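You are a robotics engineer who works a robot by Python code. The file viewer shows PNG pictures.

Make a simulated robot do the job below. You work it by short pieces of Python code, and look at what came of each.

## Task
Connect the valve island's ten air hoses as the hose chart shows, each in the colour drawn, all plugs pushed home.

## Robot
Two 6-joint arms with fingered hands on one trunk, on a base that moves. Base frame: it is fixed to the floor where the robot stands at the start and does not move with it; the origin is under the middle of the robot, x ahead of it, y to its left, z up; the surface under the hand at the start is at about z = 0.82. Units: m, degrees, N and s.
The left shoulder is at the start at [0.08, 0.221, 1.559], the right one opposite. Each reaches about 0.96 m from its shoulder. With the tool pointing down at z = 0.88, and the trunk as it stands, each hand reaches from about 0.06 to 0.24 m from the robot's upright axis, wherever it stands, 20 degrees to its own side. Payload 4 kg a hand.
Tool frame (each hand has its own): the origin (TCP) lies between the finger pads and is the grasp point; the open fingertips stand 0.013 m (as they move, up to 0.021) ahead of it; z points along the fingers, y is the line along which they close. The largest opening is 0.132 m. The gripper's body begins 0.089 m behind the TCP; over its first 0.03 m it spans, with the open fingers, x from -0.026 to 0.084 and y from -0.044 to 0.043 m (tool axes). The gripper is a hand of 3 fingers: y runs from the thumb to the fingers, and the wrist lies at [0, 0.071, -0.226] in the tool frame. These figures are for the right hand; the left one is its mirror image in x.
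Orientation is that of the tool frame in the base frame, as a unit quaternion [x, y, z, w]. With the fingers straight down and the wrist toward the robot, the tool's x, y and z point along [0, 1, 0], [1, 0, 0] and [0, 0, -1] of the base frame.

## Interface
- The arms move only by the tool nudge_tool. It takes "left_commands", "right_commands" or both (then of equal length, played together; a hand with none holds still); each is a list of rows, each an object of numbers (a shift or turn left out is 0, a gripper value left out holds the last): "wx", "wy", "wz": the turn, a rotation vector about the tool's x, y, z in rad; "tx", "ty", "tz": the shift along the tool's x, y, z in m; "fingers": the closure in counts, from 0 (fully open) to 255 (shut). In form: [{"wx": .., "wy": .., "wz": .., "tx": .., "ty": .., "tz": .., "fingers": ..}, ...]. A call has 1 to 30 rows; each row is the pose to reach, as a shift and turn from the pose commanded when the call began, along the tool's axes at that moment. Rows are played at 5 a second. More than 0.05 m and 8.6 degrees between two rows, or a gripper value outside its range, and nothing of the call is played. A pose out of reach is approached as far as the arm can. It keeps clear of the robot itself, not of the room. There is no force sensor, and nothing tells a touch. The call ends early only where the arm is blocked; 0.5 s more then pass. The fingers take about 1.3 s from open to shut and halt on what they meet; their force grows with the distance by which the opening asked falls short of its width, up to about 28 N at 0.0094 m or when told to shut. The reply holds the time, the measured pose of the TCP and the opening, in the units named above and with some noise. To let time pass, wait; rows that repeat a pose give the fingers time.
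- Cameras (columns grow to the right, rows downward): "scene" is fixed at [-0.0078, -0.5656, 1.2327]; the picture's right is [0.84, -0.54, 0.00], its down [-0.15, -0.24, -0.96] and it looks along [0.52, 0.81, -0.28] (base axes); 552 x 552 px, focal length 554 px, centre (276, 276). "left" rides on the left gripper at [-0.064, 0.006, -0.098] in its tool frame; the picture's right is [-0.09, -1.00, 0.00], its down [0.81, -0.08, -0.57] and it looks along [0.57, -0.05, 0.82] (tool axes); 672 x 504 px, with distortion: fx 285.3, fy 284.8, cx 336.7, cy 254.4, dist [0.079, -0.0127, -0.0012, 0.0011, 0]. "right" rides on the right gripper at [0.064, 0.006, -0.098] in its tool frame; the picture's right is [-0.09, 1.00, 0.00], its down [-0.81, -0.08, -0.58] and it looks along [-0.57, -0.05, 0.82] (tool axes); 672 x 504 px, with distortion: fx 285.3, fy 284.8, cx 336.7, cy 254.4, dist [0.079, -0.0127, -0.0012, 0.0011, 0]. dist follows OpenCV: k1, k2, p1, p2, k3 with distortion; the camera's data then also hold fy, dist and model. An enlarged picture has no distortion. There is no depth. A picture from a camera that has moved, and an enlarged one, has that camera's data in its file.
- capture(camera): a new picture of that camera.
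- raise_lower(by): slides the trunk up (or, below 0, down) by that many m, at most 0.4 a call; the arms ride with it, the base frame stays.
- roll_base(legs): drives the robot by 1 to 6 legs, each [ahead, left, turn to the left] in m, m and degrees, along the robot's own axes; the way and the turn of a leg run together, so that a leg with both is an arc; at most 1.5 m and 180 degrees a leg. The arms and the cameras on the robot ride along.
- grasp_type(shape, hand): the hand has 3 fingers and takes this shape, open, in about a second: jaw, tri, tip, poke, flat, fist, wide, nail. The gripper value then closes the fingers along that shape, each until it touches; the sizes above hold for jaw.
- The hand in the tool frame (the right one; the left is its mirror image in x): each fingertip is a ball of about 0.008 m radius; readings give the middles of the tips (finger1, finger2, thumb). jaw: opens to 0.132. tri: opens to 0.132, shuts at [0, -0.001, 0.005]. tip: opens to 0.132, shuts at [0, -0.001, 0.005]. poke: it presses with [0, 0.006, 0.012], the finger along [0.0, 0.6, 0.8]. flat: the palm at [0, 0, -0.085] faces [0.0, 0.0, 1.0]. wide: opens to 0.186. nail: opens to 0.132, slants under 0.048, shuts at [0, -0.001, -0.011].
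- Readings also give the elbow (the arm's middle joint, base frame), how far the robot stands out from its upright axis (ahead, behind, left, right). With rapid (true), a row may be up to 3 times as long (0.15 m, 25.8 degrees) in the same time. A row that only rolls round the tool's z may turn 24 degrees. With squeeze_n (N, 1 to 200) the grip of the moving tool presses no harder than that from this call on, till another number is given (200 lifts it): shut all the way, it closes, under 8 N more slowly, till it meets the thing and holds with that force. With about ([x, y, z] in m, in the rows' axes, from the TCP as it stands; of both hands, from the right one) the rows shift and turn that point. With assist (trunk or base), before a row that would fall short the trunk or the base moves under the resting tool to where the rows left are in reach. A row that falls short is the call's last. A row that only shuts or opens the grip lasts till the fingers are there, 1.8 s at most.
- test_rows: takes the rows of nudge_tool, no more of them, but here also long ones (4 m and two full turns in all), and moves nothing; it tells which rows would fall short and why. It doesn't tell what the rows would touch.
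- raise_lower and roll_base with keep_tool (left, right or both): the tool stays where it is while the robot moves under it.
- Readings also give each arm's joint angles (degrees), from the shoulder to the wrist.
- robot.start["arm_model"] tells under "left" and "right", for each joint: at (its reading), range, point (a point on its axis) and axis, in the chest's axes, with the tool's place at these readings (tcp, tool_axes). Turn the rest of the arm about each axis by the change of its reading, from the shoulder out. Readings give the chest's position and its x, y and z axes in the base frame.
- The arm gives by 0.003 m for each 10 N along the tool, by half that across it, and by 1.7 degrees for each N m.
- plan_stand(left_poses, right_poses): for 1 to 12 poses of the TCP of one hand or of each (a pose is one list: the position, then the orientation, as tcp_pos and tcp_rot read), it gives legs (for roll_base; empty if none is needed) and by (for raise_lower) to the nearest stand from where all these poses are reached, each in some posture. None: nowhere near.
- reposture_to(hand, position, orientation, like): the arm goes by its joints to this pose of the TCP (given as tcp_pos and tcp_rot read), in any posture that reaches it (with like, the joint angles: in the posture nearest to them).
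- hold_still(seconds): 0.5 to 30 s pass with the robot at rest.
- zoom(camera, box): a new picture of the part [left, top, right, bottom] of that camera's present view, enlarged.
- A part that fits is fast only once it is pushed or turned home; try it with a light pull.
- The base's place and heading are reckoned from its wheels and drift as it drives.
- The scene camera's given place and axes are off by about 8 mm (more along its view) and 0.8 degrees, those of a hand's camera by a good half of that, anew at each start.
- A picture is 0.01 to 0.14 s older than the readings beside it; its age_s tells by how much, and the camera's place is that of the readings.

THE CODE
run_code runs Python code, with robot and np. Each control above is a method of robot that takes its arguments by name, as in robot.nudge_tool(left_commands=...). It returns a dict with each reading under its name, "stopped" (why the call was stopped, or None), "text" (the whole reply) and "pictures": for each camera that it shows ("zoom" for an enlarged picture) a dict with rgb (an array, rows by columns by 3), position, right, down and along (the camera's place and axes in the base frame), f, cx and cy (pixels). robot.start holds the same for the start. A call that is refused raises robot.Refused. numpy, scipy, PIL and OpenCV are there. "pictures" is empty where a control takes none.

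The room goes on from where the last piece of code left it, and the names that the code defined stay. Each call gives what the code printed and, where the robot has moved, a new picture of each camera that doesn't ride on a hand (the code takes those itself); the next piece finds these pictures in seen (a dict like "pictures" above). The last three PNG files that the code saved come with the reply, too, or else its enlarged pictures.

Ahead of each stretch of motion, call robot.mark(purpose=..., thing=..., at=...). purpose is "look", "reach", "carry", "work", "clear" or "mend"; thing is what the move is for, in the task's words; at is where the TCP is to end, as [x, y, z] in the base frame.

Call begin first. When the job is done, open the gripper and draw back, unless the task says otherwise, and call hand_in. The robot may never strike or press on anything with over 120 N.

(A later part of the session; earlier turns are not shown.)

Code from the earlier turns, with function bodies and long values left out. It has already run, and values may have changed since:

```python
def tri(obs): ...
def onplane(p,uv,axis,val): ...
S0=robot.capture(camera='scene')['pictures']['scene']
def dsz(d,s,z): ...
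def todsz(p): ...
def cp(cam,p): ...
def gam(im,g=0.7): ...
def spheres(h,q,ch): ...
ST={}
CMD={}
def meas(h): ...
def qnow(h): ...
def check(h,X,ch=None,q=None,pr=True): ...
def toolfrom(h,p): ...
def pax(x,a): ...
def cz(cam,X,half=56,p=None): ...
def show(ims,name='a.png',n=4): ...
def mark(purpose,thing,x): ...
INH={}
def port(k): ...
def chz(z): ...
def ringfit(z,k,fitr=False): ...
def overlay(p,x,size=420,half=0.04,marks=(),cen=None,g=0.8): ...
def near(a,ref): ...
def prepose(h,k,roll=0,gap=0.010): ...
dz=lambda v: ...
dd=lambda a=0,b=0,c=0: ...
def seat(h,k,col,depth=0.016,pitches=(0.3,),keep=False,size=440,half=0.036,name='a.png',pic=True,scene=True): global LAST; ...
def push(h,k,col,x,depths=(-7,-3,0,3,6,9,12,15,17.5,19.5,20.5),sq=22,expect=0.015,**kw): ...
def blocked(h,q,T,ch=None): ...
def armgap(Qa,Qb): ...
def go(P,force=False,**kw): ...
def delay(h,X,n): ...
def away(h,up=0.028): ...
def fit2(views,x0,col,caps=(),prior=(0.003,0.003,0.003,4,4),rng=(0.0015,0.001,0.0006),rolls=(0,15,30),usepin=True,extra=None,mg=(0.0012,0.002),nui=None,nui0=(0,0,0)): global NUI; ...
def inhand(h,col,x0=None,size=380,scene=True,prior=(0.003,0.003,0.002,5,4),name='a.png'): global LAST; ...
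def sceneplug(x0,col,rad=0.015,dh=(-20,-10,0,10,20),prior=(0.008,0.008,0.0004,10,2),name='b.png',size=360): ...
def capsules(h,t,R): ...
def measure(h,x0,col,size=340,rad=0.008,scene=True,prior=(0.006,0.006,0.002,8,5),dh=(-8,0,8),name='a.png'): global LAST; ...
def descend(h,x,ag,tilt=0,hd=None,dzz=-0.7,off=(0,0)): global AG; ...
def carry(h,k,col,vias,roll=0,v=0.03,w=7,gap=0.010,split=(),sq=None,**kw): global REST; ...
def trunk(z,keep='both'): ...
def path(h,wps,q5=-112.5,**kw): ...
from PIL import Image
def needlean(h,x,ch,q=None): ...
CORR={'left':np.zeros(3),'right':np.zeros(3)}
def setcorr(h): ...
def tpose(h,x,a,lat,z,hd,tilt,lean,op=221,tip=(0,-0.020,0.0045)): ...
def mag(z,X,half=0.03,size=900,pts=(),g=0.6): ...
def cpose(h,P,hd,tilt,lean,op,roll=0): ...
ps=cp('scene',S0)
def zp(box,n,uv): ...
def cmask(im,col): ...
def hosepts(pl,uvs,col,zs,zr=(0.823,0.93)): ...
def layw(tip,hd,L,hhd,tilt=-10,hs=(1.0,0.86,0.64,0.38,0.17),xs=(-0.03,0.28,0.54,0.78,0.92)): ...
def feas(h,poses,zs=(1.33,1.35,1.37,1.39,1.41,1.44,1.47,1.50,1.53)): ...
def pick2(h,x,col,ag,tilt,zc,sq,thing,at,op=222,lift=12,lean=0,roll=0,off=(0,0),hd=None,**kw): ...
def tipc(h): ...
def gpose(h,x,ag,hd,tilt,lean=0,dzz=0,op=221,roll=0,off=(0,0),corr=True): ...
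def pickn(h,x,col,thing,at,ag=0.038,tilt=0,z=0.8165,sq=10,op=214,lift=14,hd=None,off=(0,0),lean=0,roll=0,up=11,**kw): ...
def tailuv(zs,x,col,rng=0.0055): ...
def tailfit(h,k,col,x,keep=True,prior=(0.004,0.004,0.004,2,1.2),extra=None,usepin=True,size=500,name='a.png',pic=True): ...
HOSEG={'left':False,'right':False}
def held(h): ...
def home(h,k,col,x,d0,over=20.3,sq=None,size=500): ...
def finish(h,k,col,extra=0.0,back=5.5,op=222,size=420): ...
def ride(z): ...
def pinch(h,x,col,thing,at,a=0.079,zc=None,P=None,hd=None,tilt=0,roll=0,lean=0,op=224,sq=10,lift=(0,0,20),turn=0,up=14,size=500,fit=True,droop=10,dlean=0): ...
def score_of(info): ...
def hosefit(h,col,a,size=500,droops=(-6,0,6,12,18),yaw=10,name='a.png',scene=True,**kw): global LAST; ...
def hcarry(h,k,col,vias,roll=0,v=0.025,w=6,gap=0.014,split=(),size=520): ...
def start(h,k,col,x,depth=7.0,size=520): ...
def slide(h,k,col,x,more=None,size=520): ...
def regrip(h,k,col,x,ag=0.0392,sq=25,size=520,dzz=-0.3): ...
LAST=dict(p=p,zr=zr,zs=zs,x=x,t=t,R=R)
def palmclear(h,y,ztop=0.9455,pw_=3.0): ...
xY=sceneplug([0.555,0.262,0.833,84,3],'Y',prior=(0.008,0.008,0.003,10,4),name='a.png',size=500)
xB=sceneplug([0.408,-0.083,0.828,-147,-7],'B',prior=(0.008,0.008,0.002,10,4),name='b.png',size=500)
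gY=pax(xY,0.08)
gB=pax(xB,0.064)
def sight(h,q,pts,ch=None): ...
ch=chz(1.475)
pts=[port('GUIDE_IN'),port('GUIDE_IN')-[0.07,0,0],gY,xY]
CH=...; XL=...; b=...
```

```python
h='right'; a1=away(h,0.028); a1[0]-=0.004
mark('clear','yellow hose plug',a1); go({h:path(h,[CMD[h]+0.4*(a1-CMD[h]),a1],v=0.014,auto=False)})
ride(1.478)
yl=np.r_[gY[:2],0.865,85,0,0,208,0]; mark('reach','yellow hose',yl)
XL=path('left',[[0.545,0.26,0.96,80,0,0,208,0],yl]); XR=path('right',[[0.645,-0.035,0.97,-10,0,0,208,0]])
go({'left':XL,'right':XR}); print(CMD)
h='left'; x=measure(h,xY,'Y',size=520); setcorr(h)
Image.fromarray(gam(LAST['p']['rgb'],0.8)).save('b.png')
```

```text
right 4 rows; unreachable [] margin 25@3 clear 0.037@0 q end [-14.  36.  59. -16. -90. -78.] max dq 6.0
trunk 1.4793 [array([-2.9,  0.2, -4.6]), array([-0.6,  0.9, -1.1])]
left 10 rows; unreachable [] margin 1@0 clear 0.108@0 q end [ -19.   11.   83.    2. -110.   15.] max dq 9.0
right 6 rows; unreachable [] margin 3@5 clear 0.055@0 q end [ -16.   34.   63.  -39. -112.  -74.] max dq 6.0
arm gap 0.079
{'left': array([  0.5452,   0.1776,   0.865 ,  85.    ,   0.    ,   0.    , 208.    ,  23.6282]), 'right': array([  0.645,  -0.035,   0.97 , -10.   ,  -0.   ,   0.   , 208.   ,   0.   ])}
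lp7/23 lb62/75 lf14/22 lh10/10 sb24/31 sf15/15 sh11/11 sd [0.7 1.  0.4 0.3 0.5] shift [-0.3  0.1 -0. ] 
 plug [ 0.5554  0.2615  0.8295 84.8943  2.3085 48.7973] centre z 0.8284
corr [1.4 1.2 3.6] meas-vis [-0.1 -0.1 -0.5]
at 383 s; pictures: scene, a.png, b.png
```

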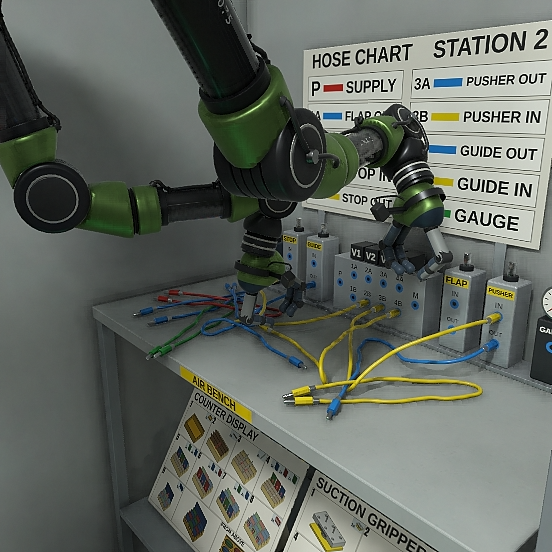

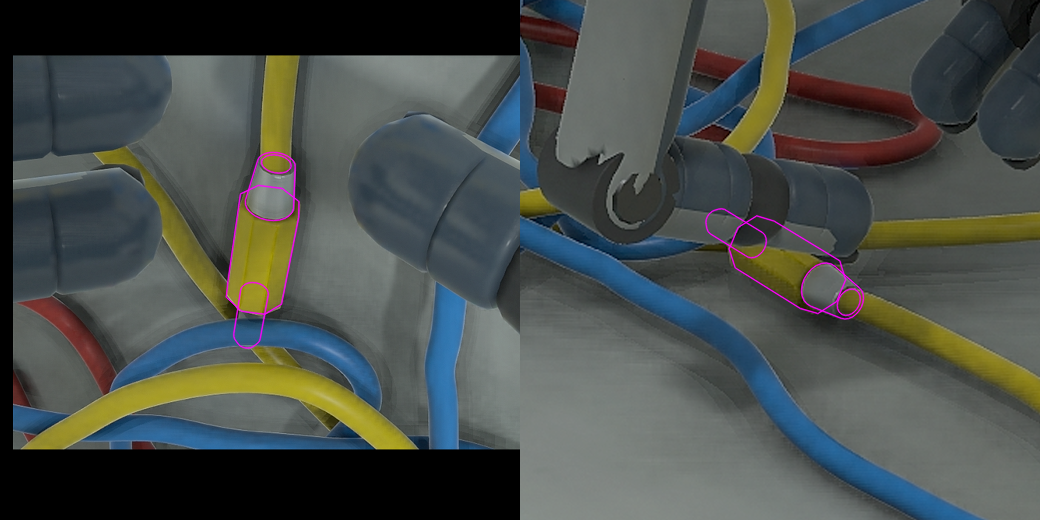

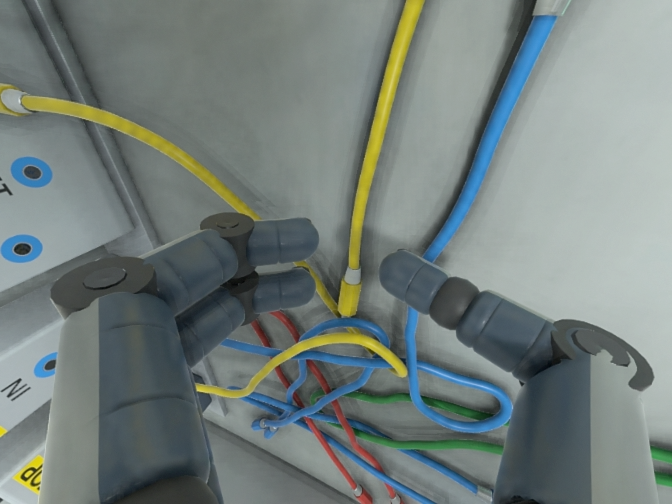

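```python
pl=cp(h,LAST['p'])
for uv in [(355,250),(357,230),(361,205),(367,175)]:
    m=cmask(pl['rgb'],'Y'); r=m[uv[1],uv[0]-14:uv[0]+15]; u=uv[0]-14+np.where(r)[0].mean()
    print(uv,round(u,1),r.sum(),[todsz(onplane(pl,(u,uv[1]),2,z)).round(4) for z in (0.825,0.828)])
print(pax(x,0.079)); check(h,np.array([gpose(h,np.r_[pax(x,0.079),85,0],0,85,0,l,0) for l in (10,5,0)]))
```

```text
(355, 250) 353.5 12 [array([0.5528, 0.2006, 0.825 ]), array([0.5517, 0.1984, 0.828 ])]
(357, 230) 355.5 12 [array([0.5521, 0.1872, 0.825 ]), array([0.5511, 0.1854, 0.828 ])]
(361, 205) 360.0 13 [array([0.5504, 0.1721, 0.825 ]), array([0.5494, 0.1706, 0.828 ])]
(367, 175) 366.0 15 [array([0.5482, 0.1562, 0.825 ]), array([0.5473, 0.1551, 0.828 ])]
[0.5483 0.1829 0.8264]
left 3 rows; unreachable [] margin 2@2 clear 0.079@0 q end [ -15.   32.   42.    7. -113.   10.] max dq 10.0
at 383 s; pictures: none, as the robot has not moved
```

```python
col='Y'; k='GUIDE_IN'
x=pinch(h,x,col,'yellow hose',port(k)-[0.08,0,0],P=[0.5513,0.183,0.8255],zc=0.8284,hd=84,lift=(-2,-22,18),dlean=7,fit=True)
```

```text
left 7 rows; unreachable [] margin 1@3 clear 0.084@5 q end [ -15.   32.   41.    6. -113.    9.] max dq 10.0
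pressed [-2.8 -1.2 -1.4] [[-0.0122, 0.0084, -0.0099], [0.0121, 0.0083, -0.0098], [-0.0001, -0.0113, -0.012]]
left 5 rows; unreachable [] margin 0@4 clear 0.087@0 q end [ -18.   25.   58.    7. -115.   13.] max dq 5.0
arm gap 0.061
[[-0.0125, 0.0074, -0.0108], [0.012, 0.0068, -0.0101], [0.0001, -0.0103, -0.012]]
lp14/14 lb59/67 lf26/26 lh10/11 sd [0.1 1.  0.6 0.2 0.4] [ 0.5424  0.2363  0.8377 93.8471 -6.4173 11.9527]
in hand: tip [ 74.  -16.5  -4.6] dir [ 0.978 -0.184  0.102]
at 388 s; pictures: scene, a.png
```

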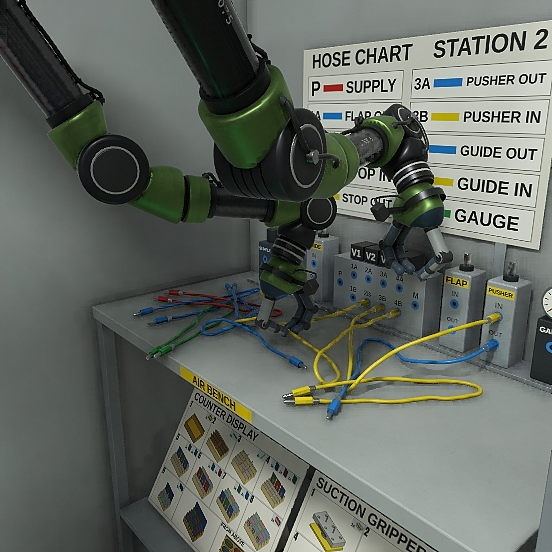

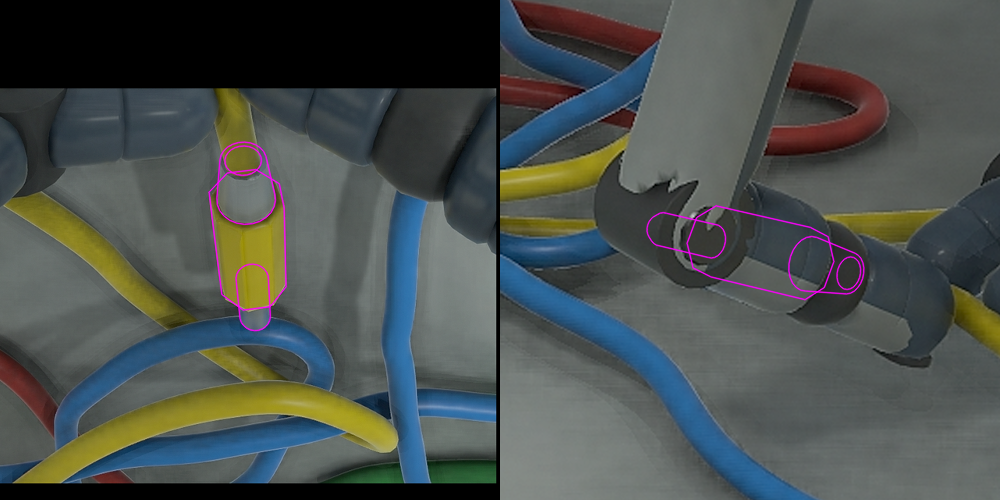

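```python
pre=prepose(h,k,0,0.016); print(pre.round(3))
x=hcarry(h,k,col,[[0.555,0.175,0.885,70,0,0,255,0],[0.59,0.235,0.915,25,pre[4]*0.6,0,255,0]],gap=0.016)
```

```text
[  0.643   0.285   0.902 -10.575   6.346   0.    255.      0.   ]
pre [  0.643   0.285   0.902 -10.575   6.346   0.    255.      0.   ]
left 21 rows; unreachable [] margin 1@0 clear 0.099@0 q end [-11.  22.  71. -40. -88. -88.] max dq 8.0
arm gap 0.038
[[-0.0125, 0.0074, -0.0108], [0.012, 0.0068, -0.0101], [0.0001, -0.0103, -0.012]]
ring 86 [-0.9 -3.4 -1.8] lp11/15 lb65/70 lf26/28 lh9/12 sp14/23 sb11/15 sd [0.2 0.1 0.1 0.2 0.3] 
 tip-port [-16.3  -1.   -1.5] hd,pitch,roll [ 0.2 -0.1 39.7] | vs model [ 1.1  1.  -0.1  0.2 -0.3] | tool-cmd [-1.5 -2.  -0.8] [-0.02 -0.18  0.1 ] lean -3.2
at 393 s; pictures: scene, a.png
```

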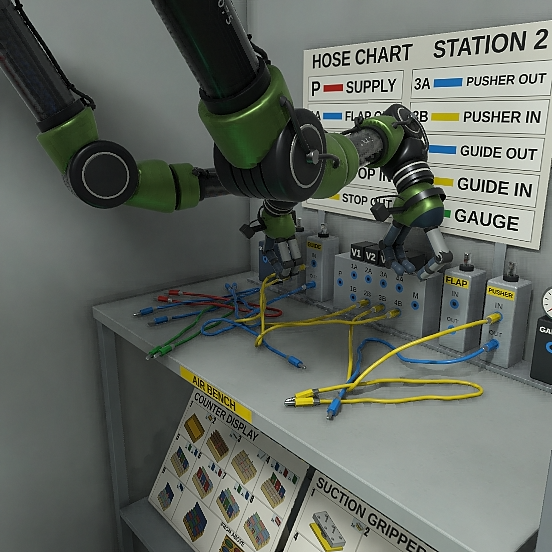

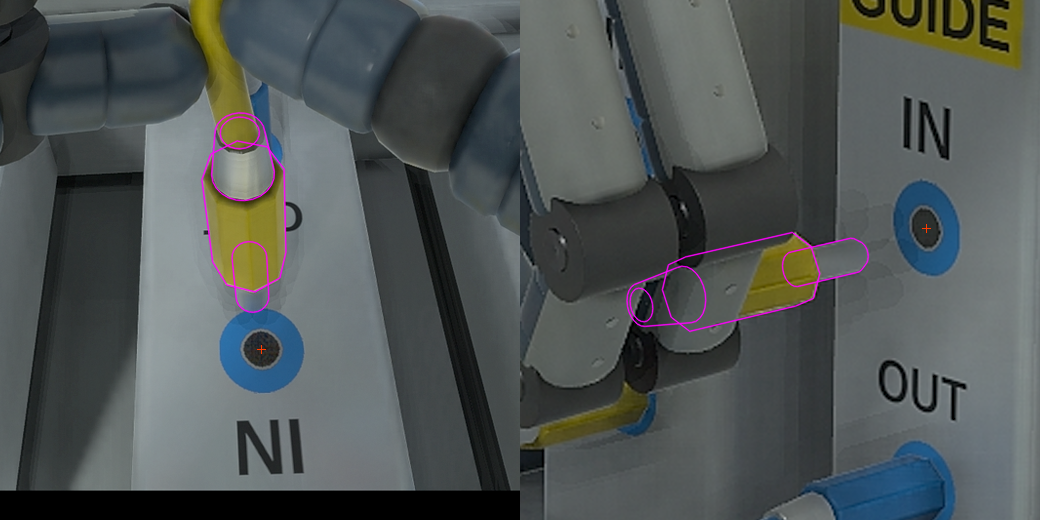

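```python
x=start(h,k,col,x)
```

```text
left 6 rows; unreachable [] margin 28@0 clear 0.098@5 q end [-10.  26.  66. -40. -85. -87.] max dq 2.0
[[-0.0125, 0.0074, -0.0108], [0.012, 0.0068, -0.0101], [0.0001, -0.0103, -0.012]]
ring 63 [-0.6 -1.7 -1. ] lb61/71 lf28/28 lh4/13 sb7/9 sd [0.3 0.2 0.2 0.3 0.4] 
 tip-port [ 5.1  0.3 -0.3] hd,pitch,roll [-2.7 -1.  -8.7] | vs model [-2.1 -1.1 -0.7 -2.9 -1.9] | tool-cmd [-1.2 -0.8 -0.6] [0.22 0.01 0.04] lean -2.8
at 394 s; pictures: scene, a.png
```

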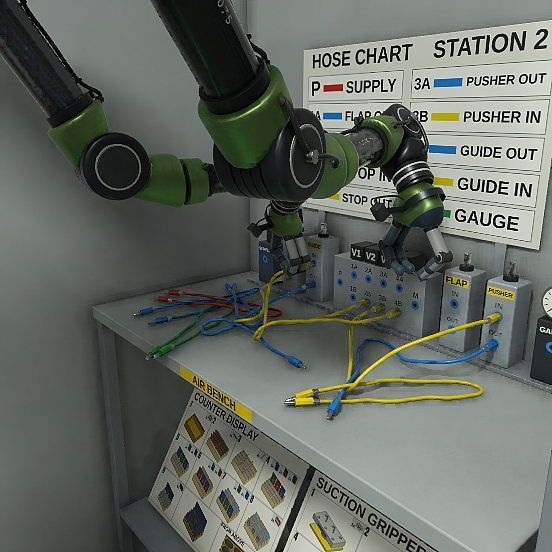

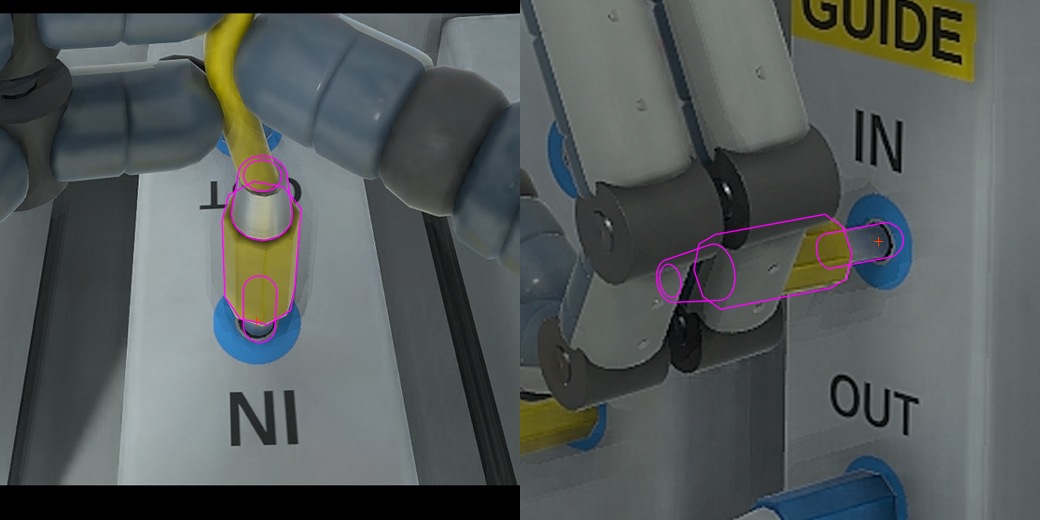

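```python
x=slide(h,k,col,x)
```

```text
left 5 rows; unreachable [] margin 28@3 clear 0.053@4 q end [-10.  35.  49. -41. -86. -74.] max dq 4.0
arm gap 0.074
[[-0.0123, 0.0157, -0.0111], [0.0128, 0.0146, -0.0109], [0.0002, -0.0198, -0.0115]]
ring 65 [-0.5 -2.  -1.1] lb1/70 sf4/15 sh5/7 sd [1.  0.3 0.3 1.3 0.7] 
 DEPTH 6.3 [-0. -0.] hd,pitch [-0.4  0.6] | tool-cmd [-8.3  0.3 -2.7] [0.81 0.03 0.5 ] lean -0.3
tips [[59.7, -16.5, -6.8], [34.8, -14.9, -3.7], [48.1, 19.2, -4.4]]
at 396 s; pictures: scene, a.png
```

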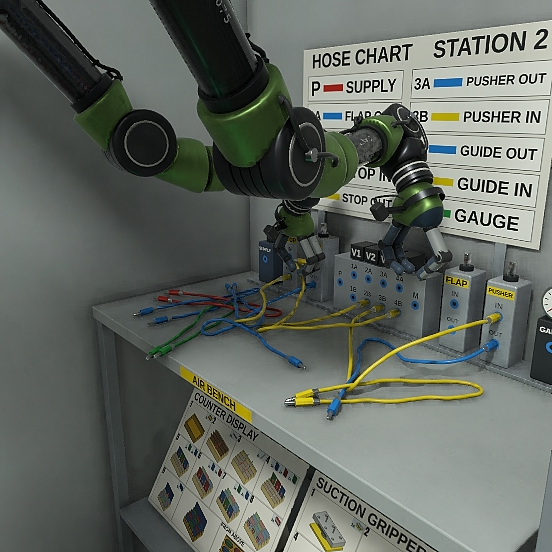

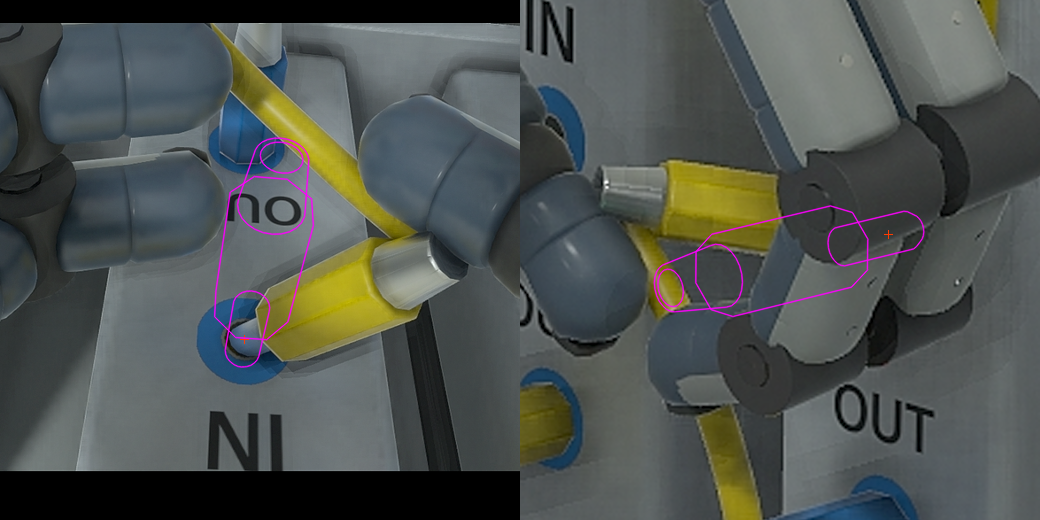

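```python
p=robot.capture(camera=h)['pictures'][h]
X0=dsz(0.695,0.295,0.905)
zr=cz(h,X0,half=130,p=p); zs=cz('scene',X0,half=46,p=S0)
Image.fromarray(gam(p['rgb'],0.8)).save('a.png')
Image.fromarray(gam(zr['rgb'],0.8)).resize((1008,759),Image.BICUBIC).save('b.png')
Image.fromarray(gam(zs['rgb'],0.7)).resize((1104,1104),Image.BICUBIC).save('c.png'); print(CMD[h],todsz(meas(h)[0]))
```

```text
[  0.7019   0.2877   0.9013   0.       8.       0.     226.       0.    ] [0.6902 0.2887 0.8995]
at 396 s; pictures: a.png, b.png, c.png
```

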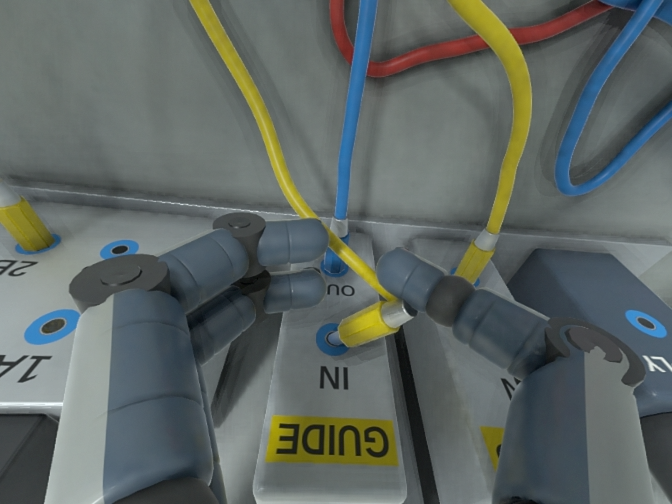

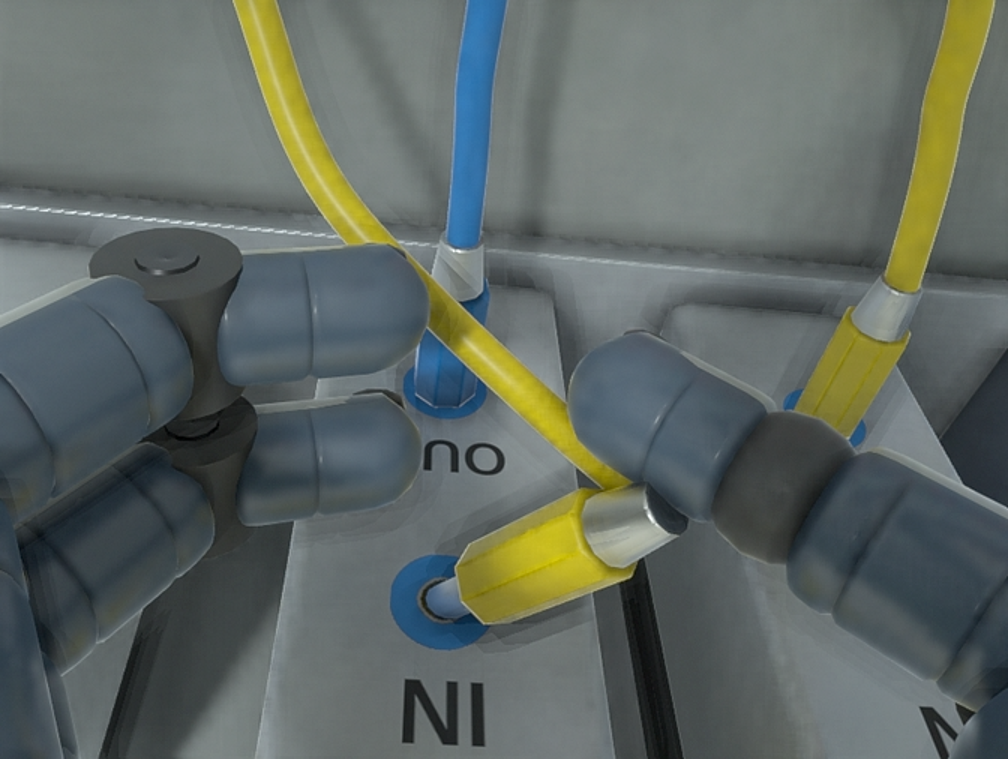

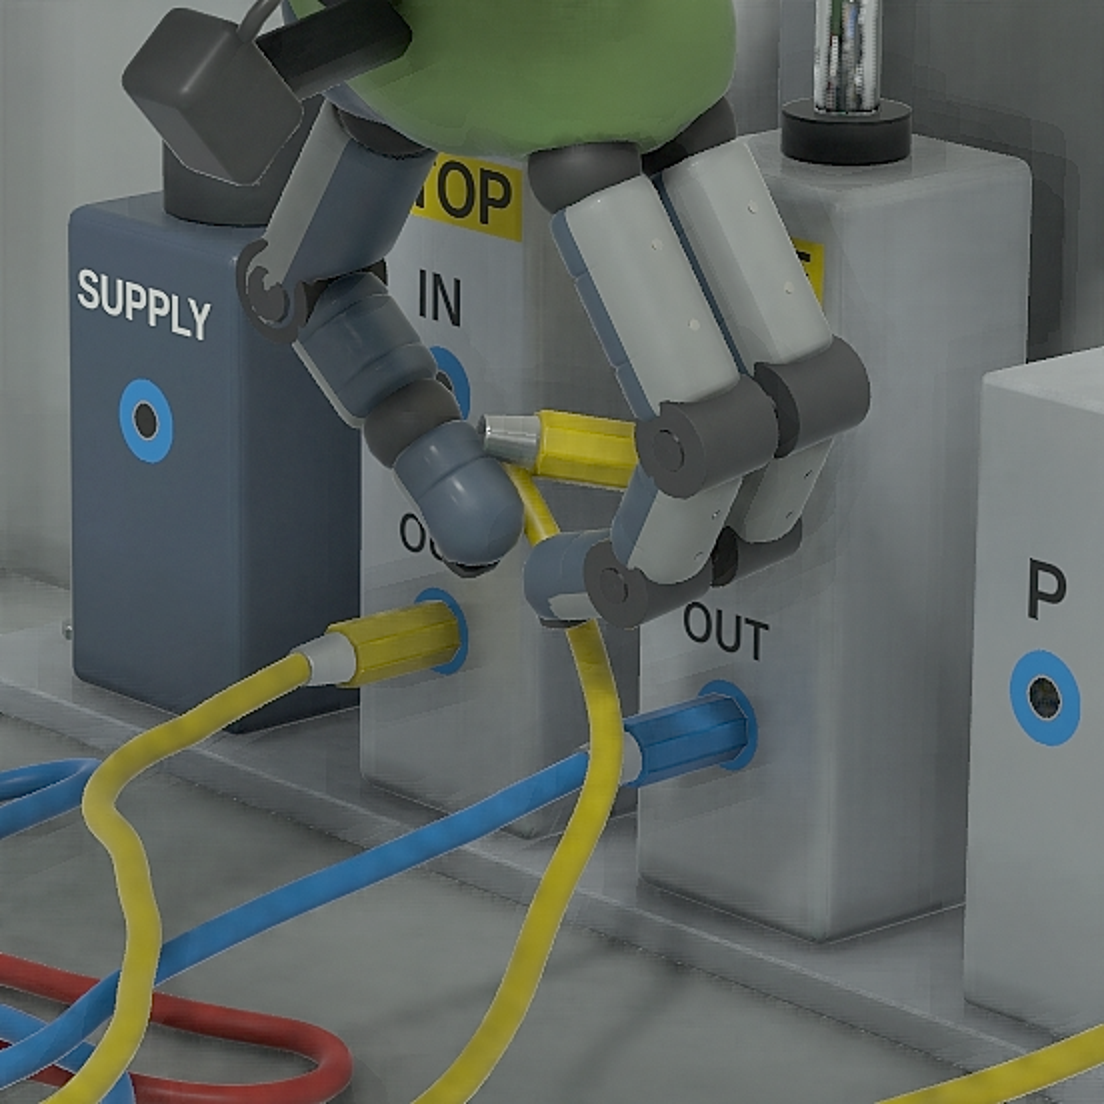

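```python
t,R=toolfrom(h,p); sh,n=ringfit(zr,k); print(sh,n)
if sh is not None and n>20: zr['position']=zr['position']+sh; t=t+sh
A,e1=tri([(zr,(664/1.5,508/1.5)),(zs,(481/2,434/2))]); a_=todsz(A); print('ferrule end',((a_-port(k))*1000).round(1),e1,np.linalg.norm(a_-port(k)))
v=port(k)-a_; v/=np.linalg.norm(v); x0=np.r_[a_+v*0.0517,np.degrees(np.arctan2(v[1],v[0])),np.degrees(np.arcsin(v[2]))]; print(x0)
x,info=fit2([zr,zs],x0,'Y',capsules(h,t,R),prior=(0.003,0.003,0.003,4,4),rng=(0.002,0.0012,0.0007),usepin=False); print(info,((x[:3]-port(k))*1000).round(1),x[3:])
show([overlay(zr,x,520,0.04),overlay(zs,x,520,0.04)])
for c in capsules(h,t,R): print(((todsz(c[0])-port(k))*1000).round(1),((todsz(c[1])-port(k))*1000).round(1),c[2])
for u1,u2 in (((600,472),(520,475)),):
    B,e=tri([(zr,np.array(u1)/1.5),(zs,np.array(u2)/2)]); print(((todsz(B)-port(k))*1000).round(1),e)
print('tool',((todsz(t)-CMD[h][:3])*1000).round(1))
hosepts(zr,[(560/1.5,430/1.5),(500/1.5,375/1.5),(445/1.5,322/1.5),(345/1.5,220/1.5),(290/1.5,120/1.5)],'Y',zs);
```

```text
[-0.0002 -0.0021 -0.0011] 64
ferrule end [-40.4  22.5   9.9] [np.float64(0.00015807898863107514), np.float64(0.00015807898863134912)] 0.04733072945307494
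[  0.7373   0.286    0.9142 -29.1207 -12.1149]
lb67/76 lf21/24 sb33/43 sf12/13 sd [0.2 0.2 0.2 0.5 0.4] [ 3.4 -1.6 -0.3] [-29.4655 -11.3163   0.9811]
[-53.3 -15.8  -7.8] [-53.5 -39.   -3.9] 0.008
[-53.5 -39.   -3.9] [-56.9 -58.2  22.7] 0.009
[-56.9 -58.2  22.7] [-63.9 -30.6  70.3] 0.011
[-28.4 -14.3  -4.5] [-28.6 -37.6  -0.7] 0.008
[-28.6 -37.6  -0.7] [-32.1 -56.7  26. ] 0.009
[-32.1 -56.7  26. ] [-39.1 -30.2  73.7] 0.011
[-41.3  18.9  -6.5] [-47.1  57.6  31.3] 0.0085
[-47.1  57.6  31.3] [-52.6  29.6  72.2] 0.012
[-36.9  16.3   2.7] [np.float64(0.0002576387778637551), np.float64(0.00025763877786358705)]
tool [-8.2  0.5 -3.2]
(np.int64(369), np.int64(282)) [([0.6962, 0.299, 0.91], 'dia 8.5')]
(np.int64(335), np.int64(248)) []
(np.int64(299), np.int64(214)) [([0.6953, 0.2847, 0.892], 'dia 10.3')]
(np.int64(233), np.int64(145)) [([0.6855, 0.269, 0.882], 'dia 10.7')]
(np.int64(195), np.int64(79)) [([0.6753, 0.2596, 0.873], 'dia 10.8')]
at 396 s; pictures: a.png
```

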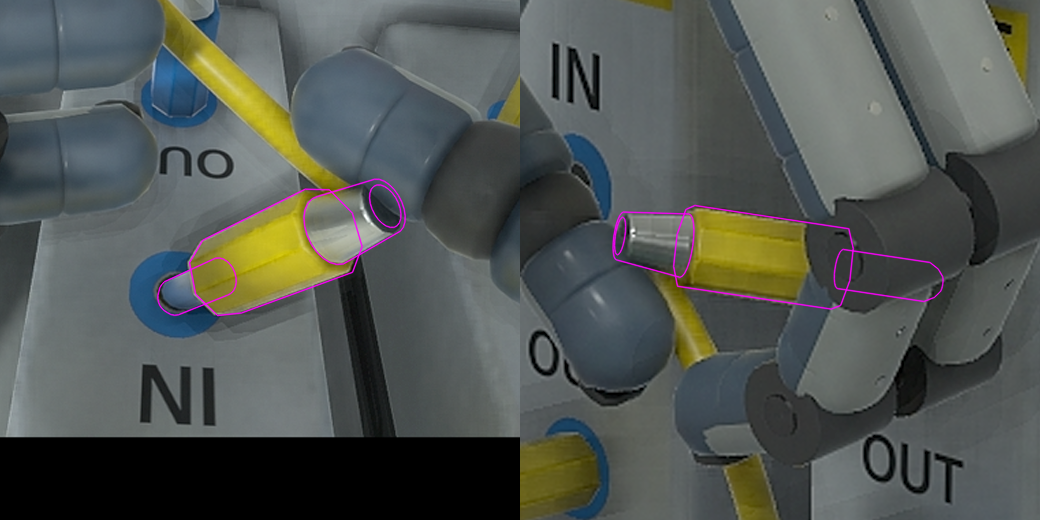

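```python
c=CMD[h].copy(); mark('mend','yellow hose plug at GUIDE IN',c+dd(-25,-5,-3))
go({h:np.array([c+dd(-5,-0.5,-1),c+dd(-10,-1.5,-2),c+dd(-14,-3,-3)])}); print(ST[h+'_fingertips'])
def peek(h,k,col,x,X0=None,size=520):
    global LAST
    p=robot.capture(camera=h)['pictures'][h]; X0=dsz(*(port(k)-[0.04,0,0.008])) if X0 is None else X0
    zr=cz(h,X0,half=130,p=p); zs=cz('scene',X0,half=46,p=S0); t,R=toolfrom(h,p); sh,n=ringfit(zr,k)
    if sh is not None and n>20: zr['position']=zr['position']+sh; t=t+sh
    best=None
    for dh in (0,8,16):
        for dp in (0,8):
            x1,info=fit2([zr,zs],np.array(x[:5])+[0,0,0,dh,dp],col,capsules(h,t,R),prior=(0.004,0.004,0.004,8,8),rng=(0.003,0.0015,0.0007),usepin=False,rolls=(22.5,))
            if best is None or score_of(info)>best[0]: best=(score_of(info),x1,info)
    _,x,info=best; print(n,info,((x[:3]-port(k))*1000).round(1),x[3:].round(1),'tool',((todsz(t)-CMD[h][:3])*1000).round(1),'lean',round(CH['R'][2,0]*1000,1))
    print('balls',[((todsz(t+R@np.array(f))-port(k))*1000).round(1).tolist() for f in ST[h+'_fingertips']])
    show([overlay(zr,x,size+100,0.055,cen=X0),overlay(zs,x,size+100,0.055,cen=X0)]); LAST=dict(p=p,zr=zr,zs=zs,x=x,t=t,R=R); return x
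x=peek(h,k,col,x)
```

```text
left 3 rows; unreachable [] margin 28@2 clear 0.058@0 q end [-10.  33.  52. -41. -87. -74.] max dq 2.0
arm gap 0.072
[[-0.0123, 0.0157, -0.0111], [0.0128, 0.0146, -0.0109], [-0.0004, -0.014, -0.0132]]
61 lb60/71 lf25/28 sb25/32 sf14/16 sh0/5 sd [0.2 0.2 0.2 0.4 0.4] [ 3.3 -0.5 -0.4] [-16.3 -11.   16.8] tool [-2.2 -1.5 -1.1] lean -2.7
balls [[-61.5, -20.7, -8.7], [-36.6, -19.6, -5.4], [-50.1, 9.0, -4.8]]
at 397 s; pictures: scene, a.png
```

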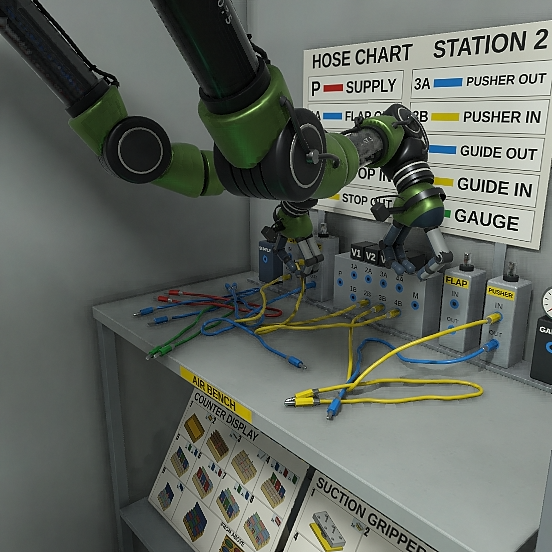

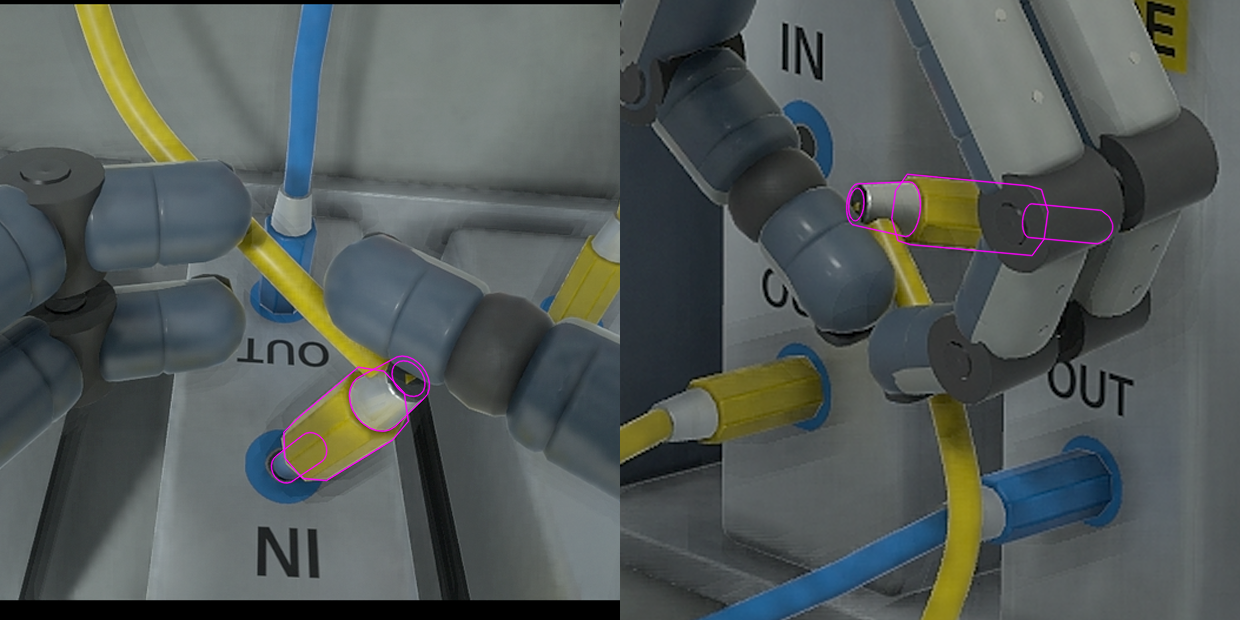

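```python
c=CMD[h].copy()
go({h:np.array([c+dd(0,-3,-2),c+dd(-0.3,-7,-5),c+dd(0,-10.5,-7.5),c+dd(1,-12,-8.5)])}); print(ST[h+'_fingertips'])
x=peek(h,k,col,np.r_[port(k)+[0.0045,0,0],-10,-6])
```

```text
left 4 rows; unreachable [] margin 27@0 clear 0.066@3 q end [-12.  34.  50. -41. -87. -72.] max dq 1.0
arm gap 0.066
[[-0.0123, 0.0157, -0.0111], [0.0128, 0.0146, -0.0109], [0.0001, -0.0169, -0.0121]]
63 lb66/75 lf25/27 sb33/36 sf15/17 sd [0.2 0.2 0.2 0.4 0.4] [ 4.9 -0.1  0.2] [-6.1  2.7 13.6] tool [-3.5 -0.9 -1.9] lean -2.6
balls [[-61.8, -32.1, -18.1], [-36.9, -30.9, -14.8], [-49.8, 0.6, -15.2]]
at 399 s; pictures: scene, a.png
```

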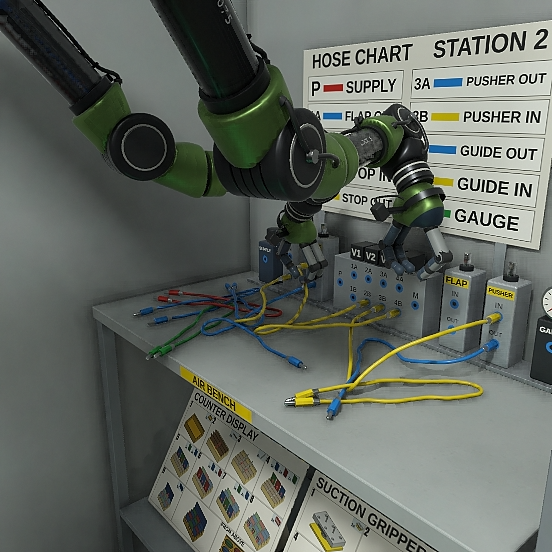

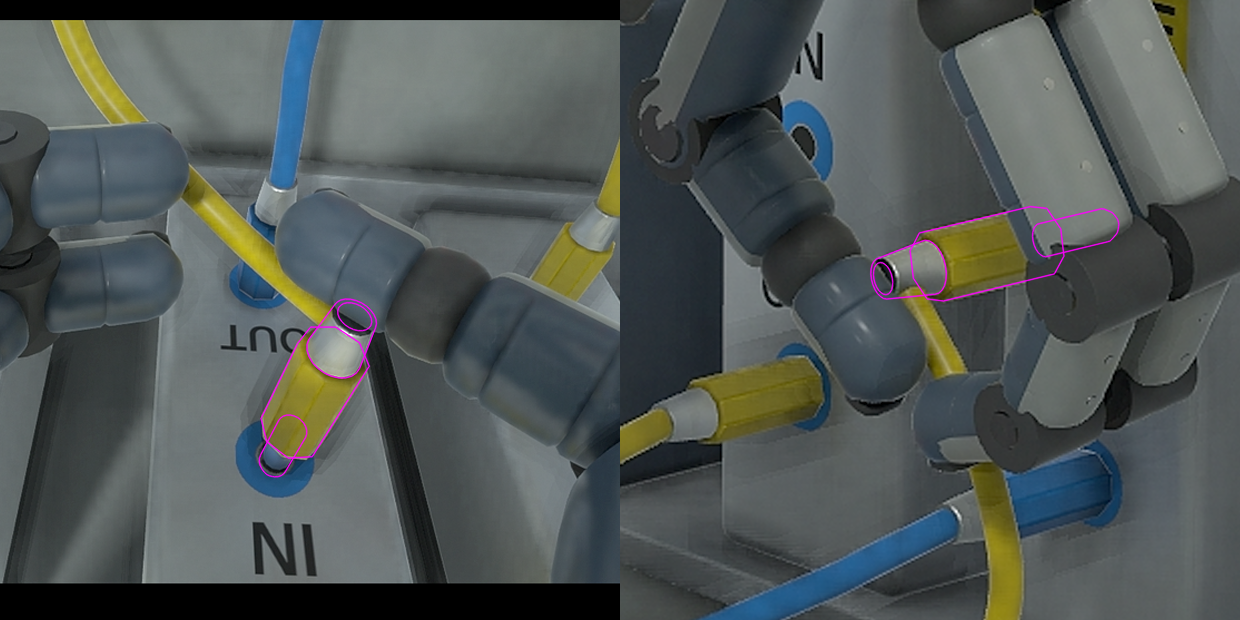

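```python
c=CMD[h].copy()
go({h:np.array([c+dd(0.3,-2.5,1.2),c+dd(1,-4.5,2.2),c+dd(4,-4.7,2.4),c+dd(7,-4.9,2.6),c+dd(9.5,-5,2.6)])}); print(ST[h+'_fingertips'])
x=peek(h,k,col,np.r_[port(k)+[0.009,0,0],-8,-4])
```

```text
left 5 rows; unreachable [] margin 28@1 clear 0.056@4 q end [-12.  36.  46. -41. -86. -71.] max dq 1.0
arm gap 0.06
[[-0.0123, 0.0157, -0.0111], [0.0128, 0.0146, -0.0109], [0.0, -0.0162, -0.0123]]
61 lb60/73 lf24/26 lh1/7 sb34/35 sf14/18 sh0/6 sd [0.2 0.2 0.2 0.4 0.4] [11.7  0.5  0.2] [ 2.   2.3 42.6] tool [-8.3 -0.4 -2.6] lean -0.7
balls [[-57.0, -36.6, -16.0], [-32.1, -35.3, -12.8], [-45.3, -4.6, -13.0]]
at 400 s; pictures: scene, a.png
```

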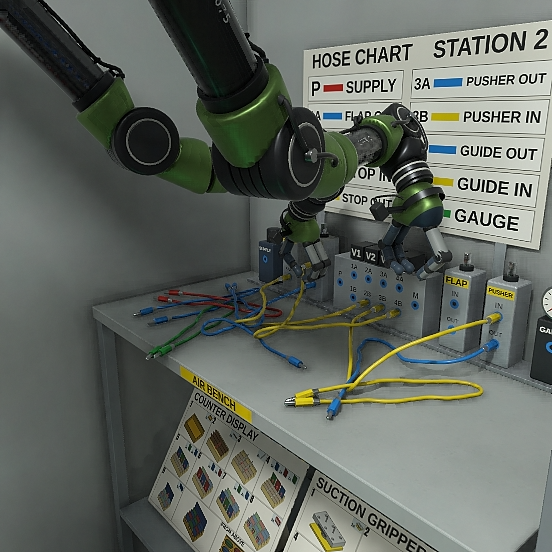

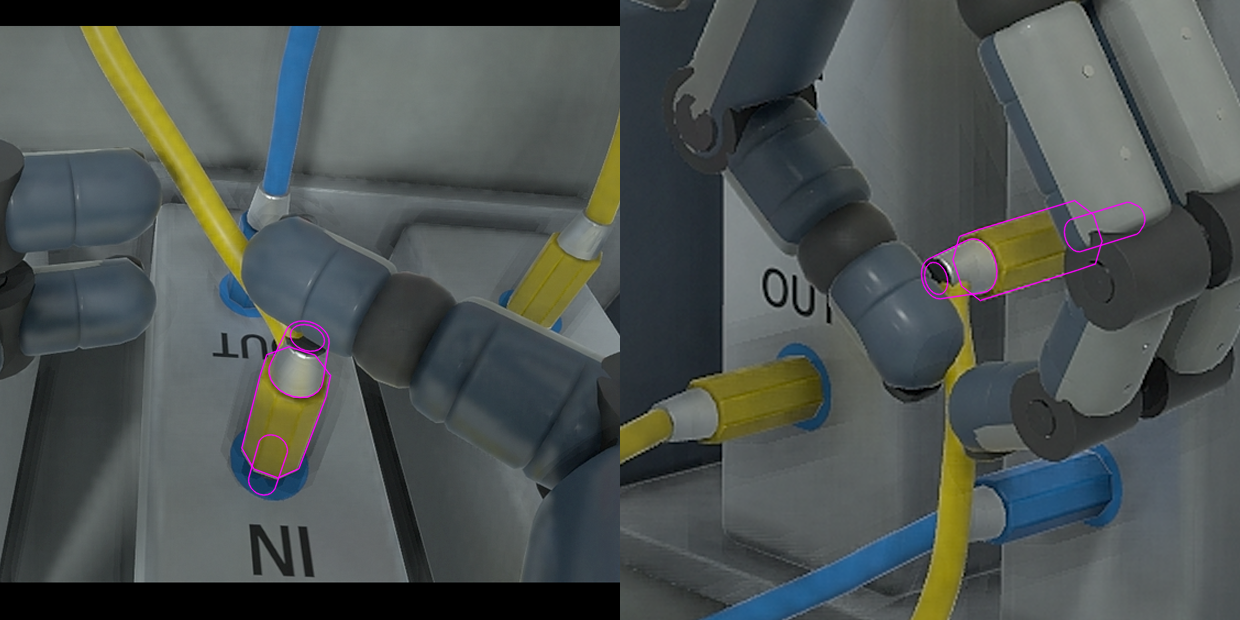

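```python
c=CMD[h].copy(); X=np.array([c+dd(-7,0.5,0),c+dd(-13,6,1),c+dd(-16,14,5),c+dd(-16,20,10)]); X[1:,6]=221
go({h:X}); print(ST[h+'_fingertips'])
x=peek(h,k,col,np.r_[port(k)+[0.0117,0,0],-8,-4])
```

```text
left 4 rows; unreachable [] margin 27@3 clear 0.063@0 q end [-10.  32.  56. -41. -88. -75.] max dq 3.0
arm gap 0.06
[[-0.0119, 0.0176, -0.0116], [0.0122, 0.0169, -0.0111], [0.0005, -0.0183, -0.0122]]
59 lb60/69 lf22/25 lh10/11 sd [1.4 0.2 0.6 0.3 0.7] [15.7  0.6 -0.5] [ 1.5  1.6 37.3] tool [-1.4 -1.9 -0.4] lean -3.1
balls [[-65.9, -19.9, -3.4], [-42.0, -19.2, -0.5], [-53.7, 16.0, -1.0]]
at 401 s; pictures: scene, a.png
```

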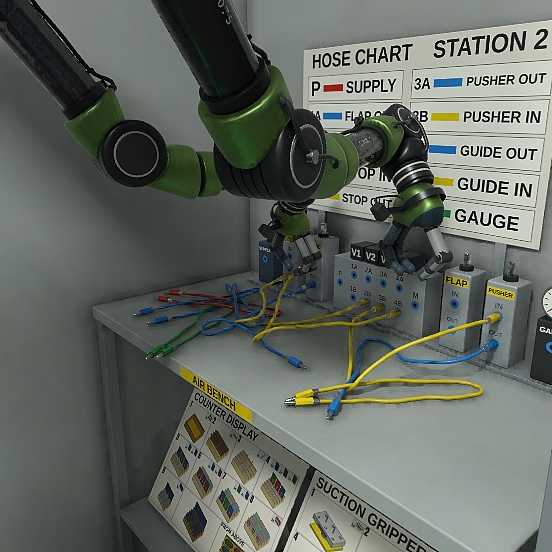

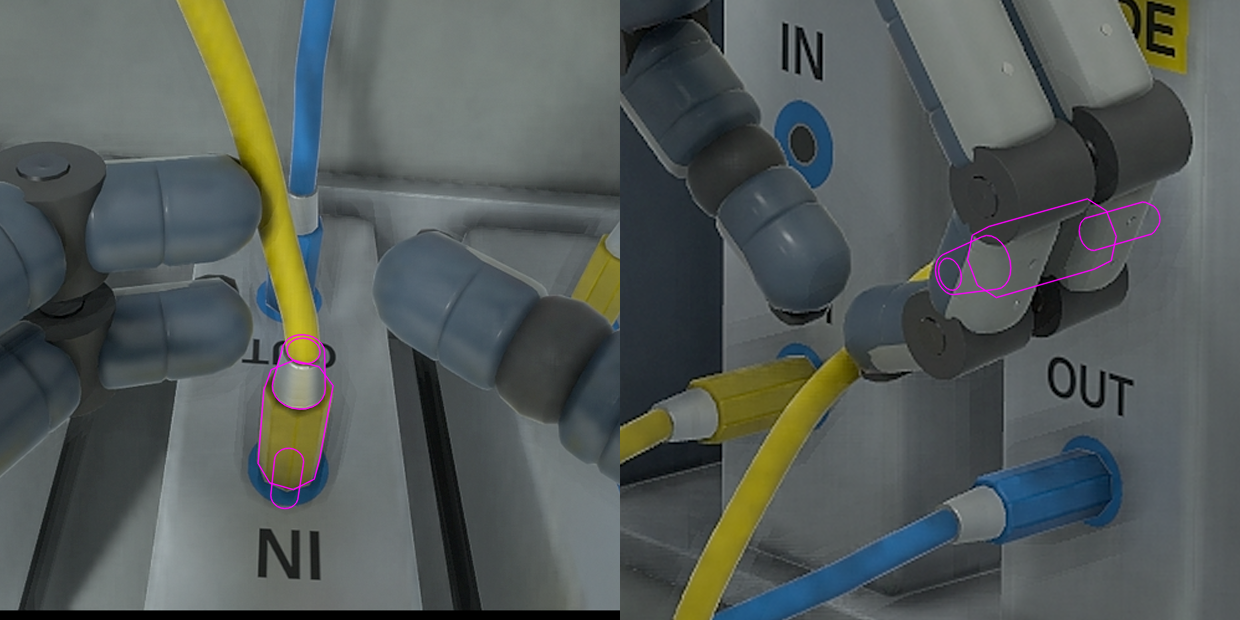

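```python
CORR[h]=CMD[h][:3]-todsz(LAST['t']); xs=np.r_[port(k)+[0.0125,0,0],0,1.0]
G=gpose(h,xs,0.0395,-1.2,6,0,-0.8,op=224); mark('reach','yellow hose plug',G)
go({h:path(h,[G],v=0.012,auto=False)}); HOSEG[h]=False
x=seat(h,k,col,0.0125,pitches=(2.5,0),size=520,half=0.04,keep=True); CORR[h]=CMD[h][:3]-todsz(LAST['t'])
```

```text
left 4 rows; unreachable [] margin 27@0 clear 0.039@3 q end [-10.  39.  44. -41. -85. -75.] max dq 5.0
arm gap 0.072
ring 60 [-0.8 -2.1 -1.2] lb42/72 lf22/22 lh2/10 sb16/24 sf6/10 sh9/9 sd [0.2 0.2 0.2 0.4 0.4] 
 DEPTH 15.0 [ 0.3 -0.2] hd,pitch [1.1 1.3] | tool-cmd [ 0.4 -2.2 -1.4] [-0.18  0.    0.24] lean -3.4
at 402 s; pictures: scene, a.png
```

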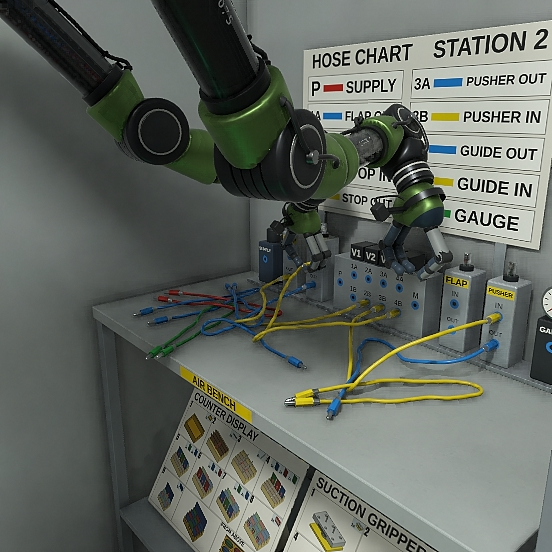

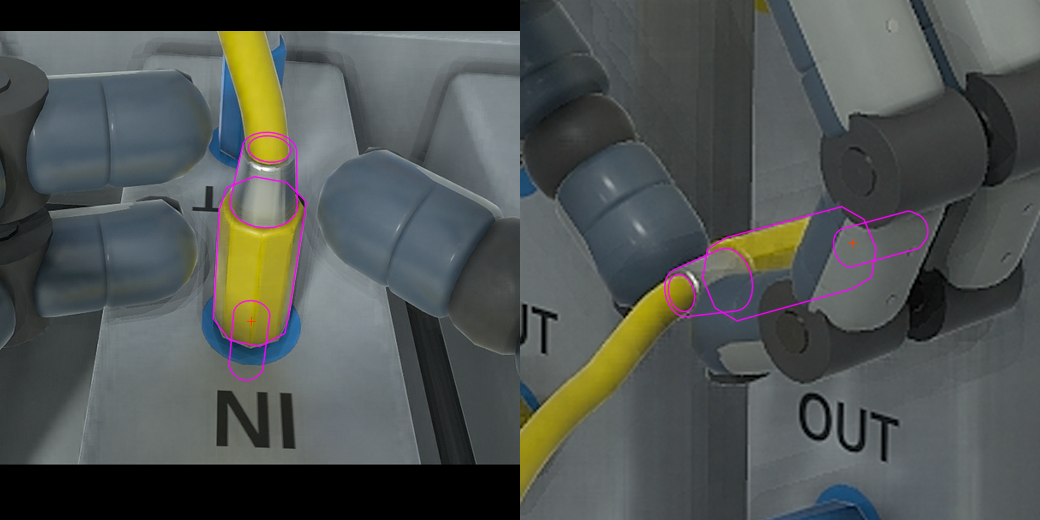

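```python
x=regrip(h,k,col,x,ag=0.040)
d0=x[0]-port(k)[0]
x=home(h,k,col,x,min(d0,0.0155),over=21)
```

```text
left 1 rows; unreachable [] margin 30@0 clear 0.039@0 q end [-10.  39.  44. -41. -85. -75.] max dq 0
arm gap 0.076
adj [ 0.1 -0.1  1.1] [ 1.1 -0.7] [[-0.012, 0.008, -0.0113], [0.0126, 0.011, -0.011], [0.0003, -0.0125, -0.0136]]
ring 59 [-0.8 -2.2 -1.2] lb27/46 lf18/18 lh2/11 sb13/15 sf7/9 sd [0.2 0.3 0.2 0.4 0.4] 
 DEPTH 14.9 [ 0.1 -0.3] hd,pitch [-0.2 -0.5] | tool-cmd [ 0.2 -1.9 -1.8] [-0.11  0.01  0.19] lean -3.5
[ 40.4  -2.3 -10.3] [ 0.993 -0.019  0.113]
left 4 rows; unreachable [] margin 30@0 clear 0.036@3 q end [-10.  39.  42. -41. -84. -73.] max dq 1.0
[[-0.0127, 0.0088, -0.012], [0.0126, 0.011, -0.011], [0.0003, -0.0125, -0.0136]]
ring 55 [-0.8 -2.2 -1.3] lb27/46 lf16/19 lh4/11 sb14/15 sf5/8 sh2/2 sd [0.2 0.3 0.2 0.5 0.4] 
 DEPTH 16.0 [-0.3 -0.4] hd,pitch [-0.9 -0.9] | tool-cmd [-4.4 -1.4 -1.3] [ 0.21 -0.33  0.33] lean -2.2
at 405 s; pictures: scene, a.png
```

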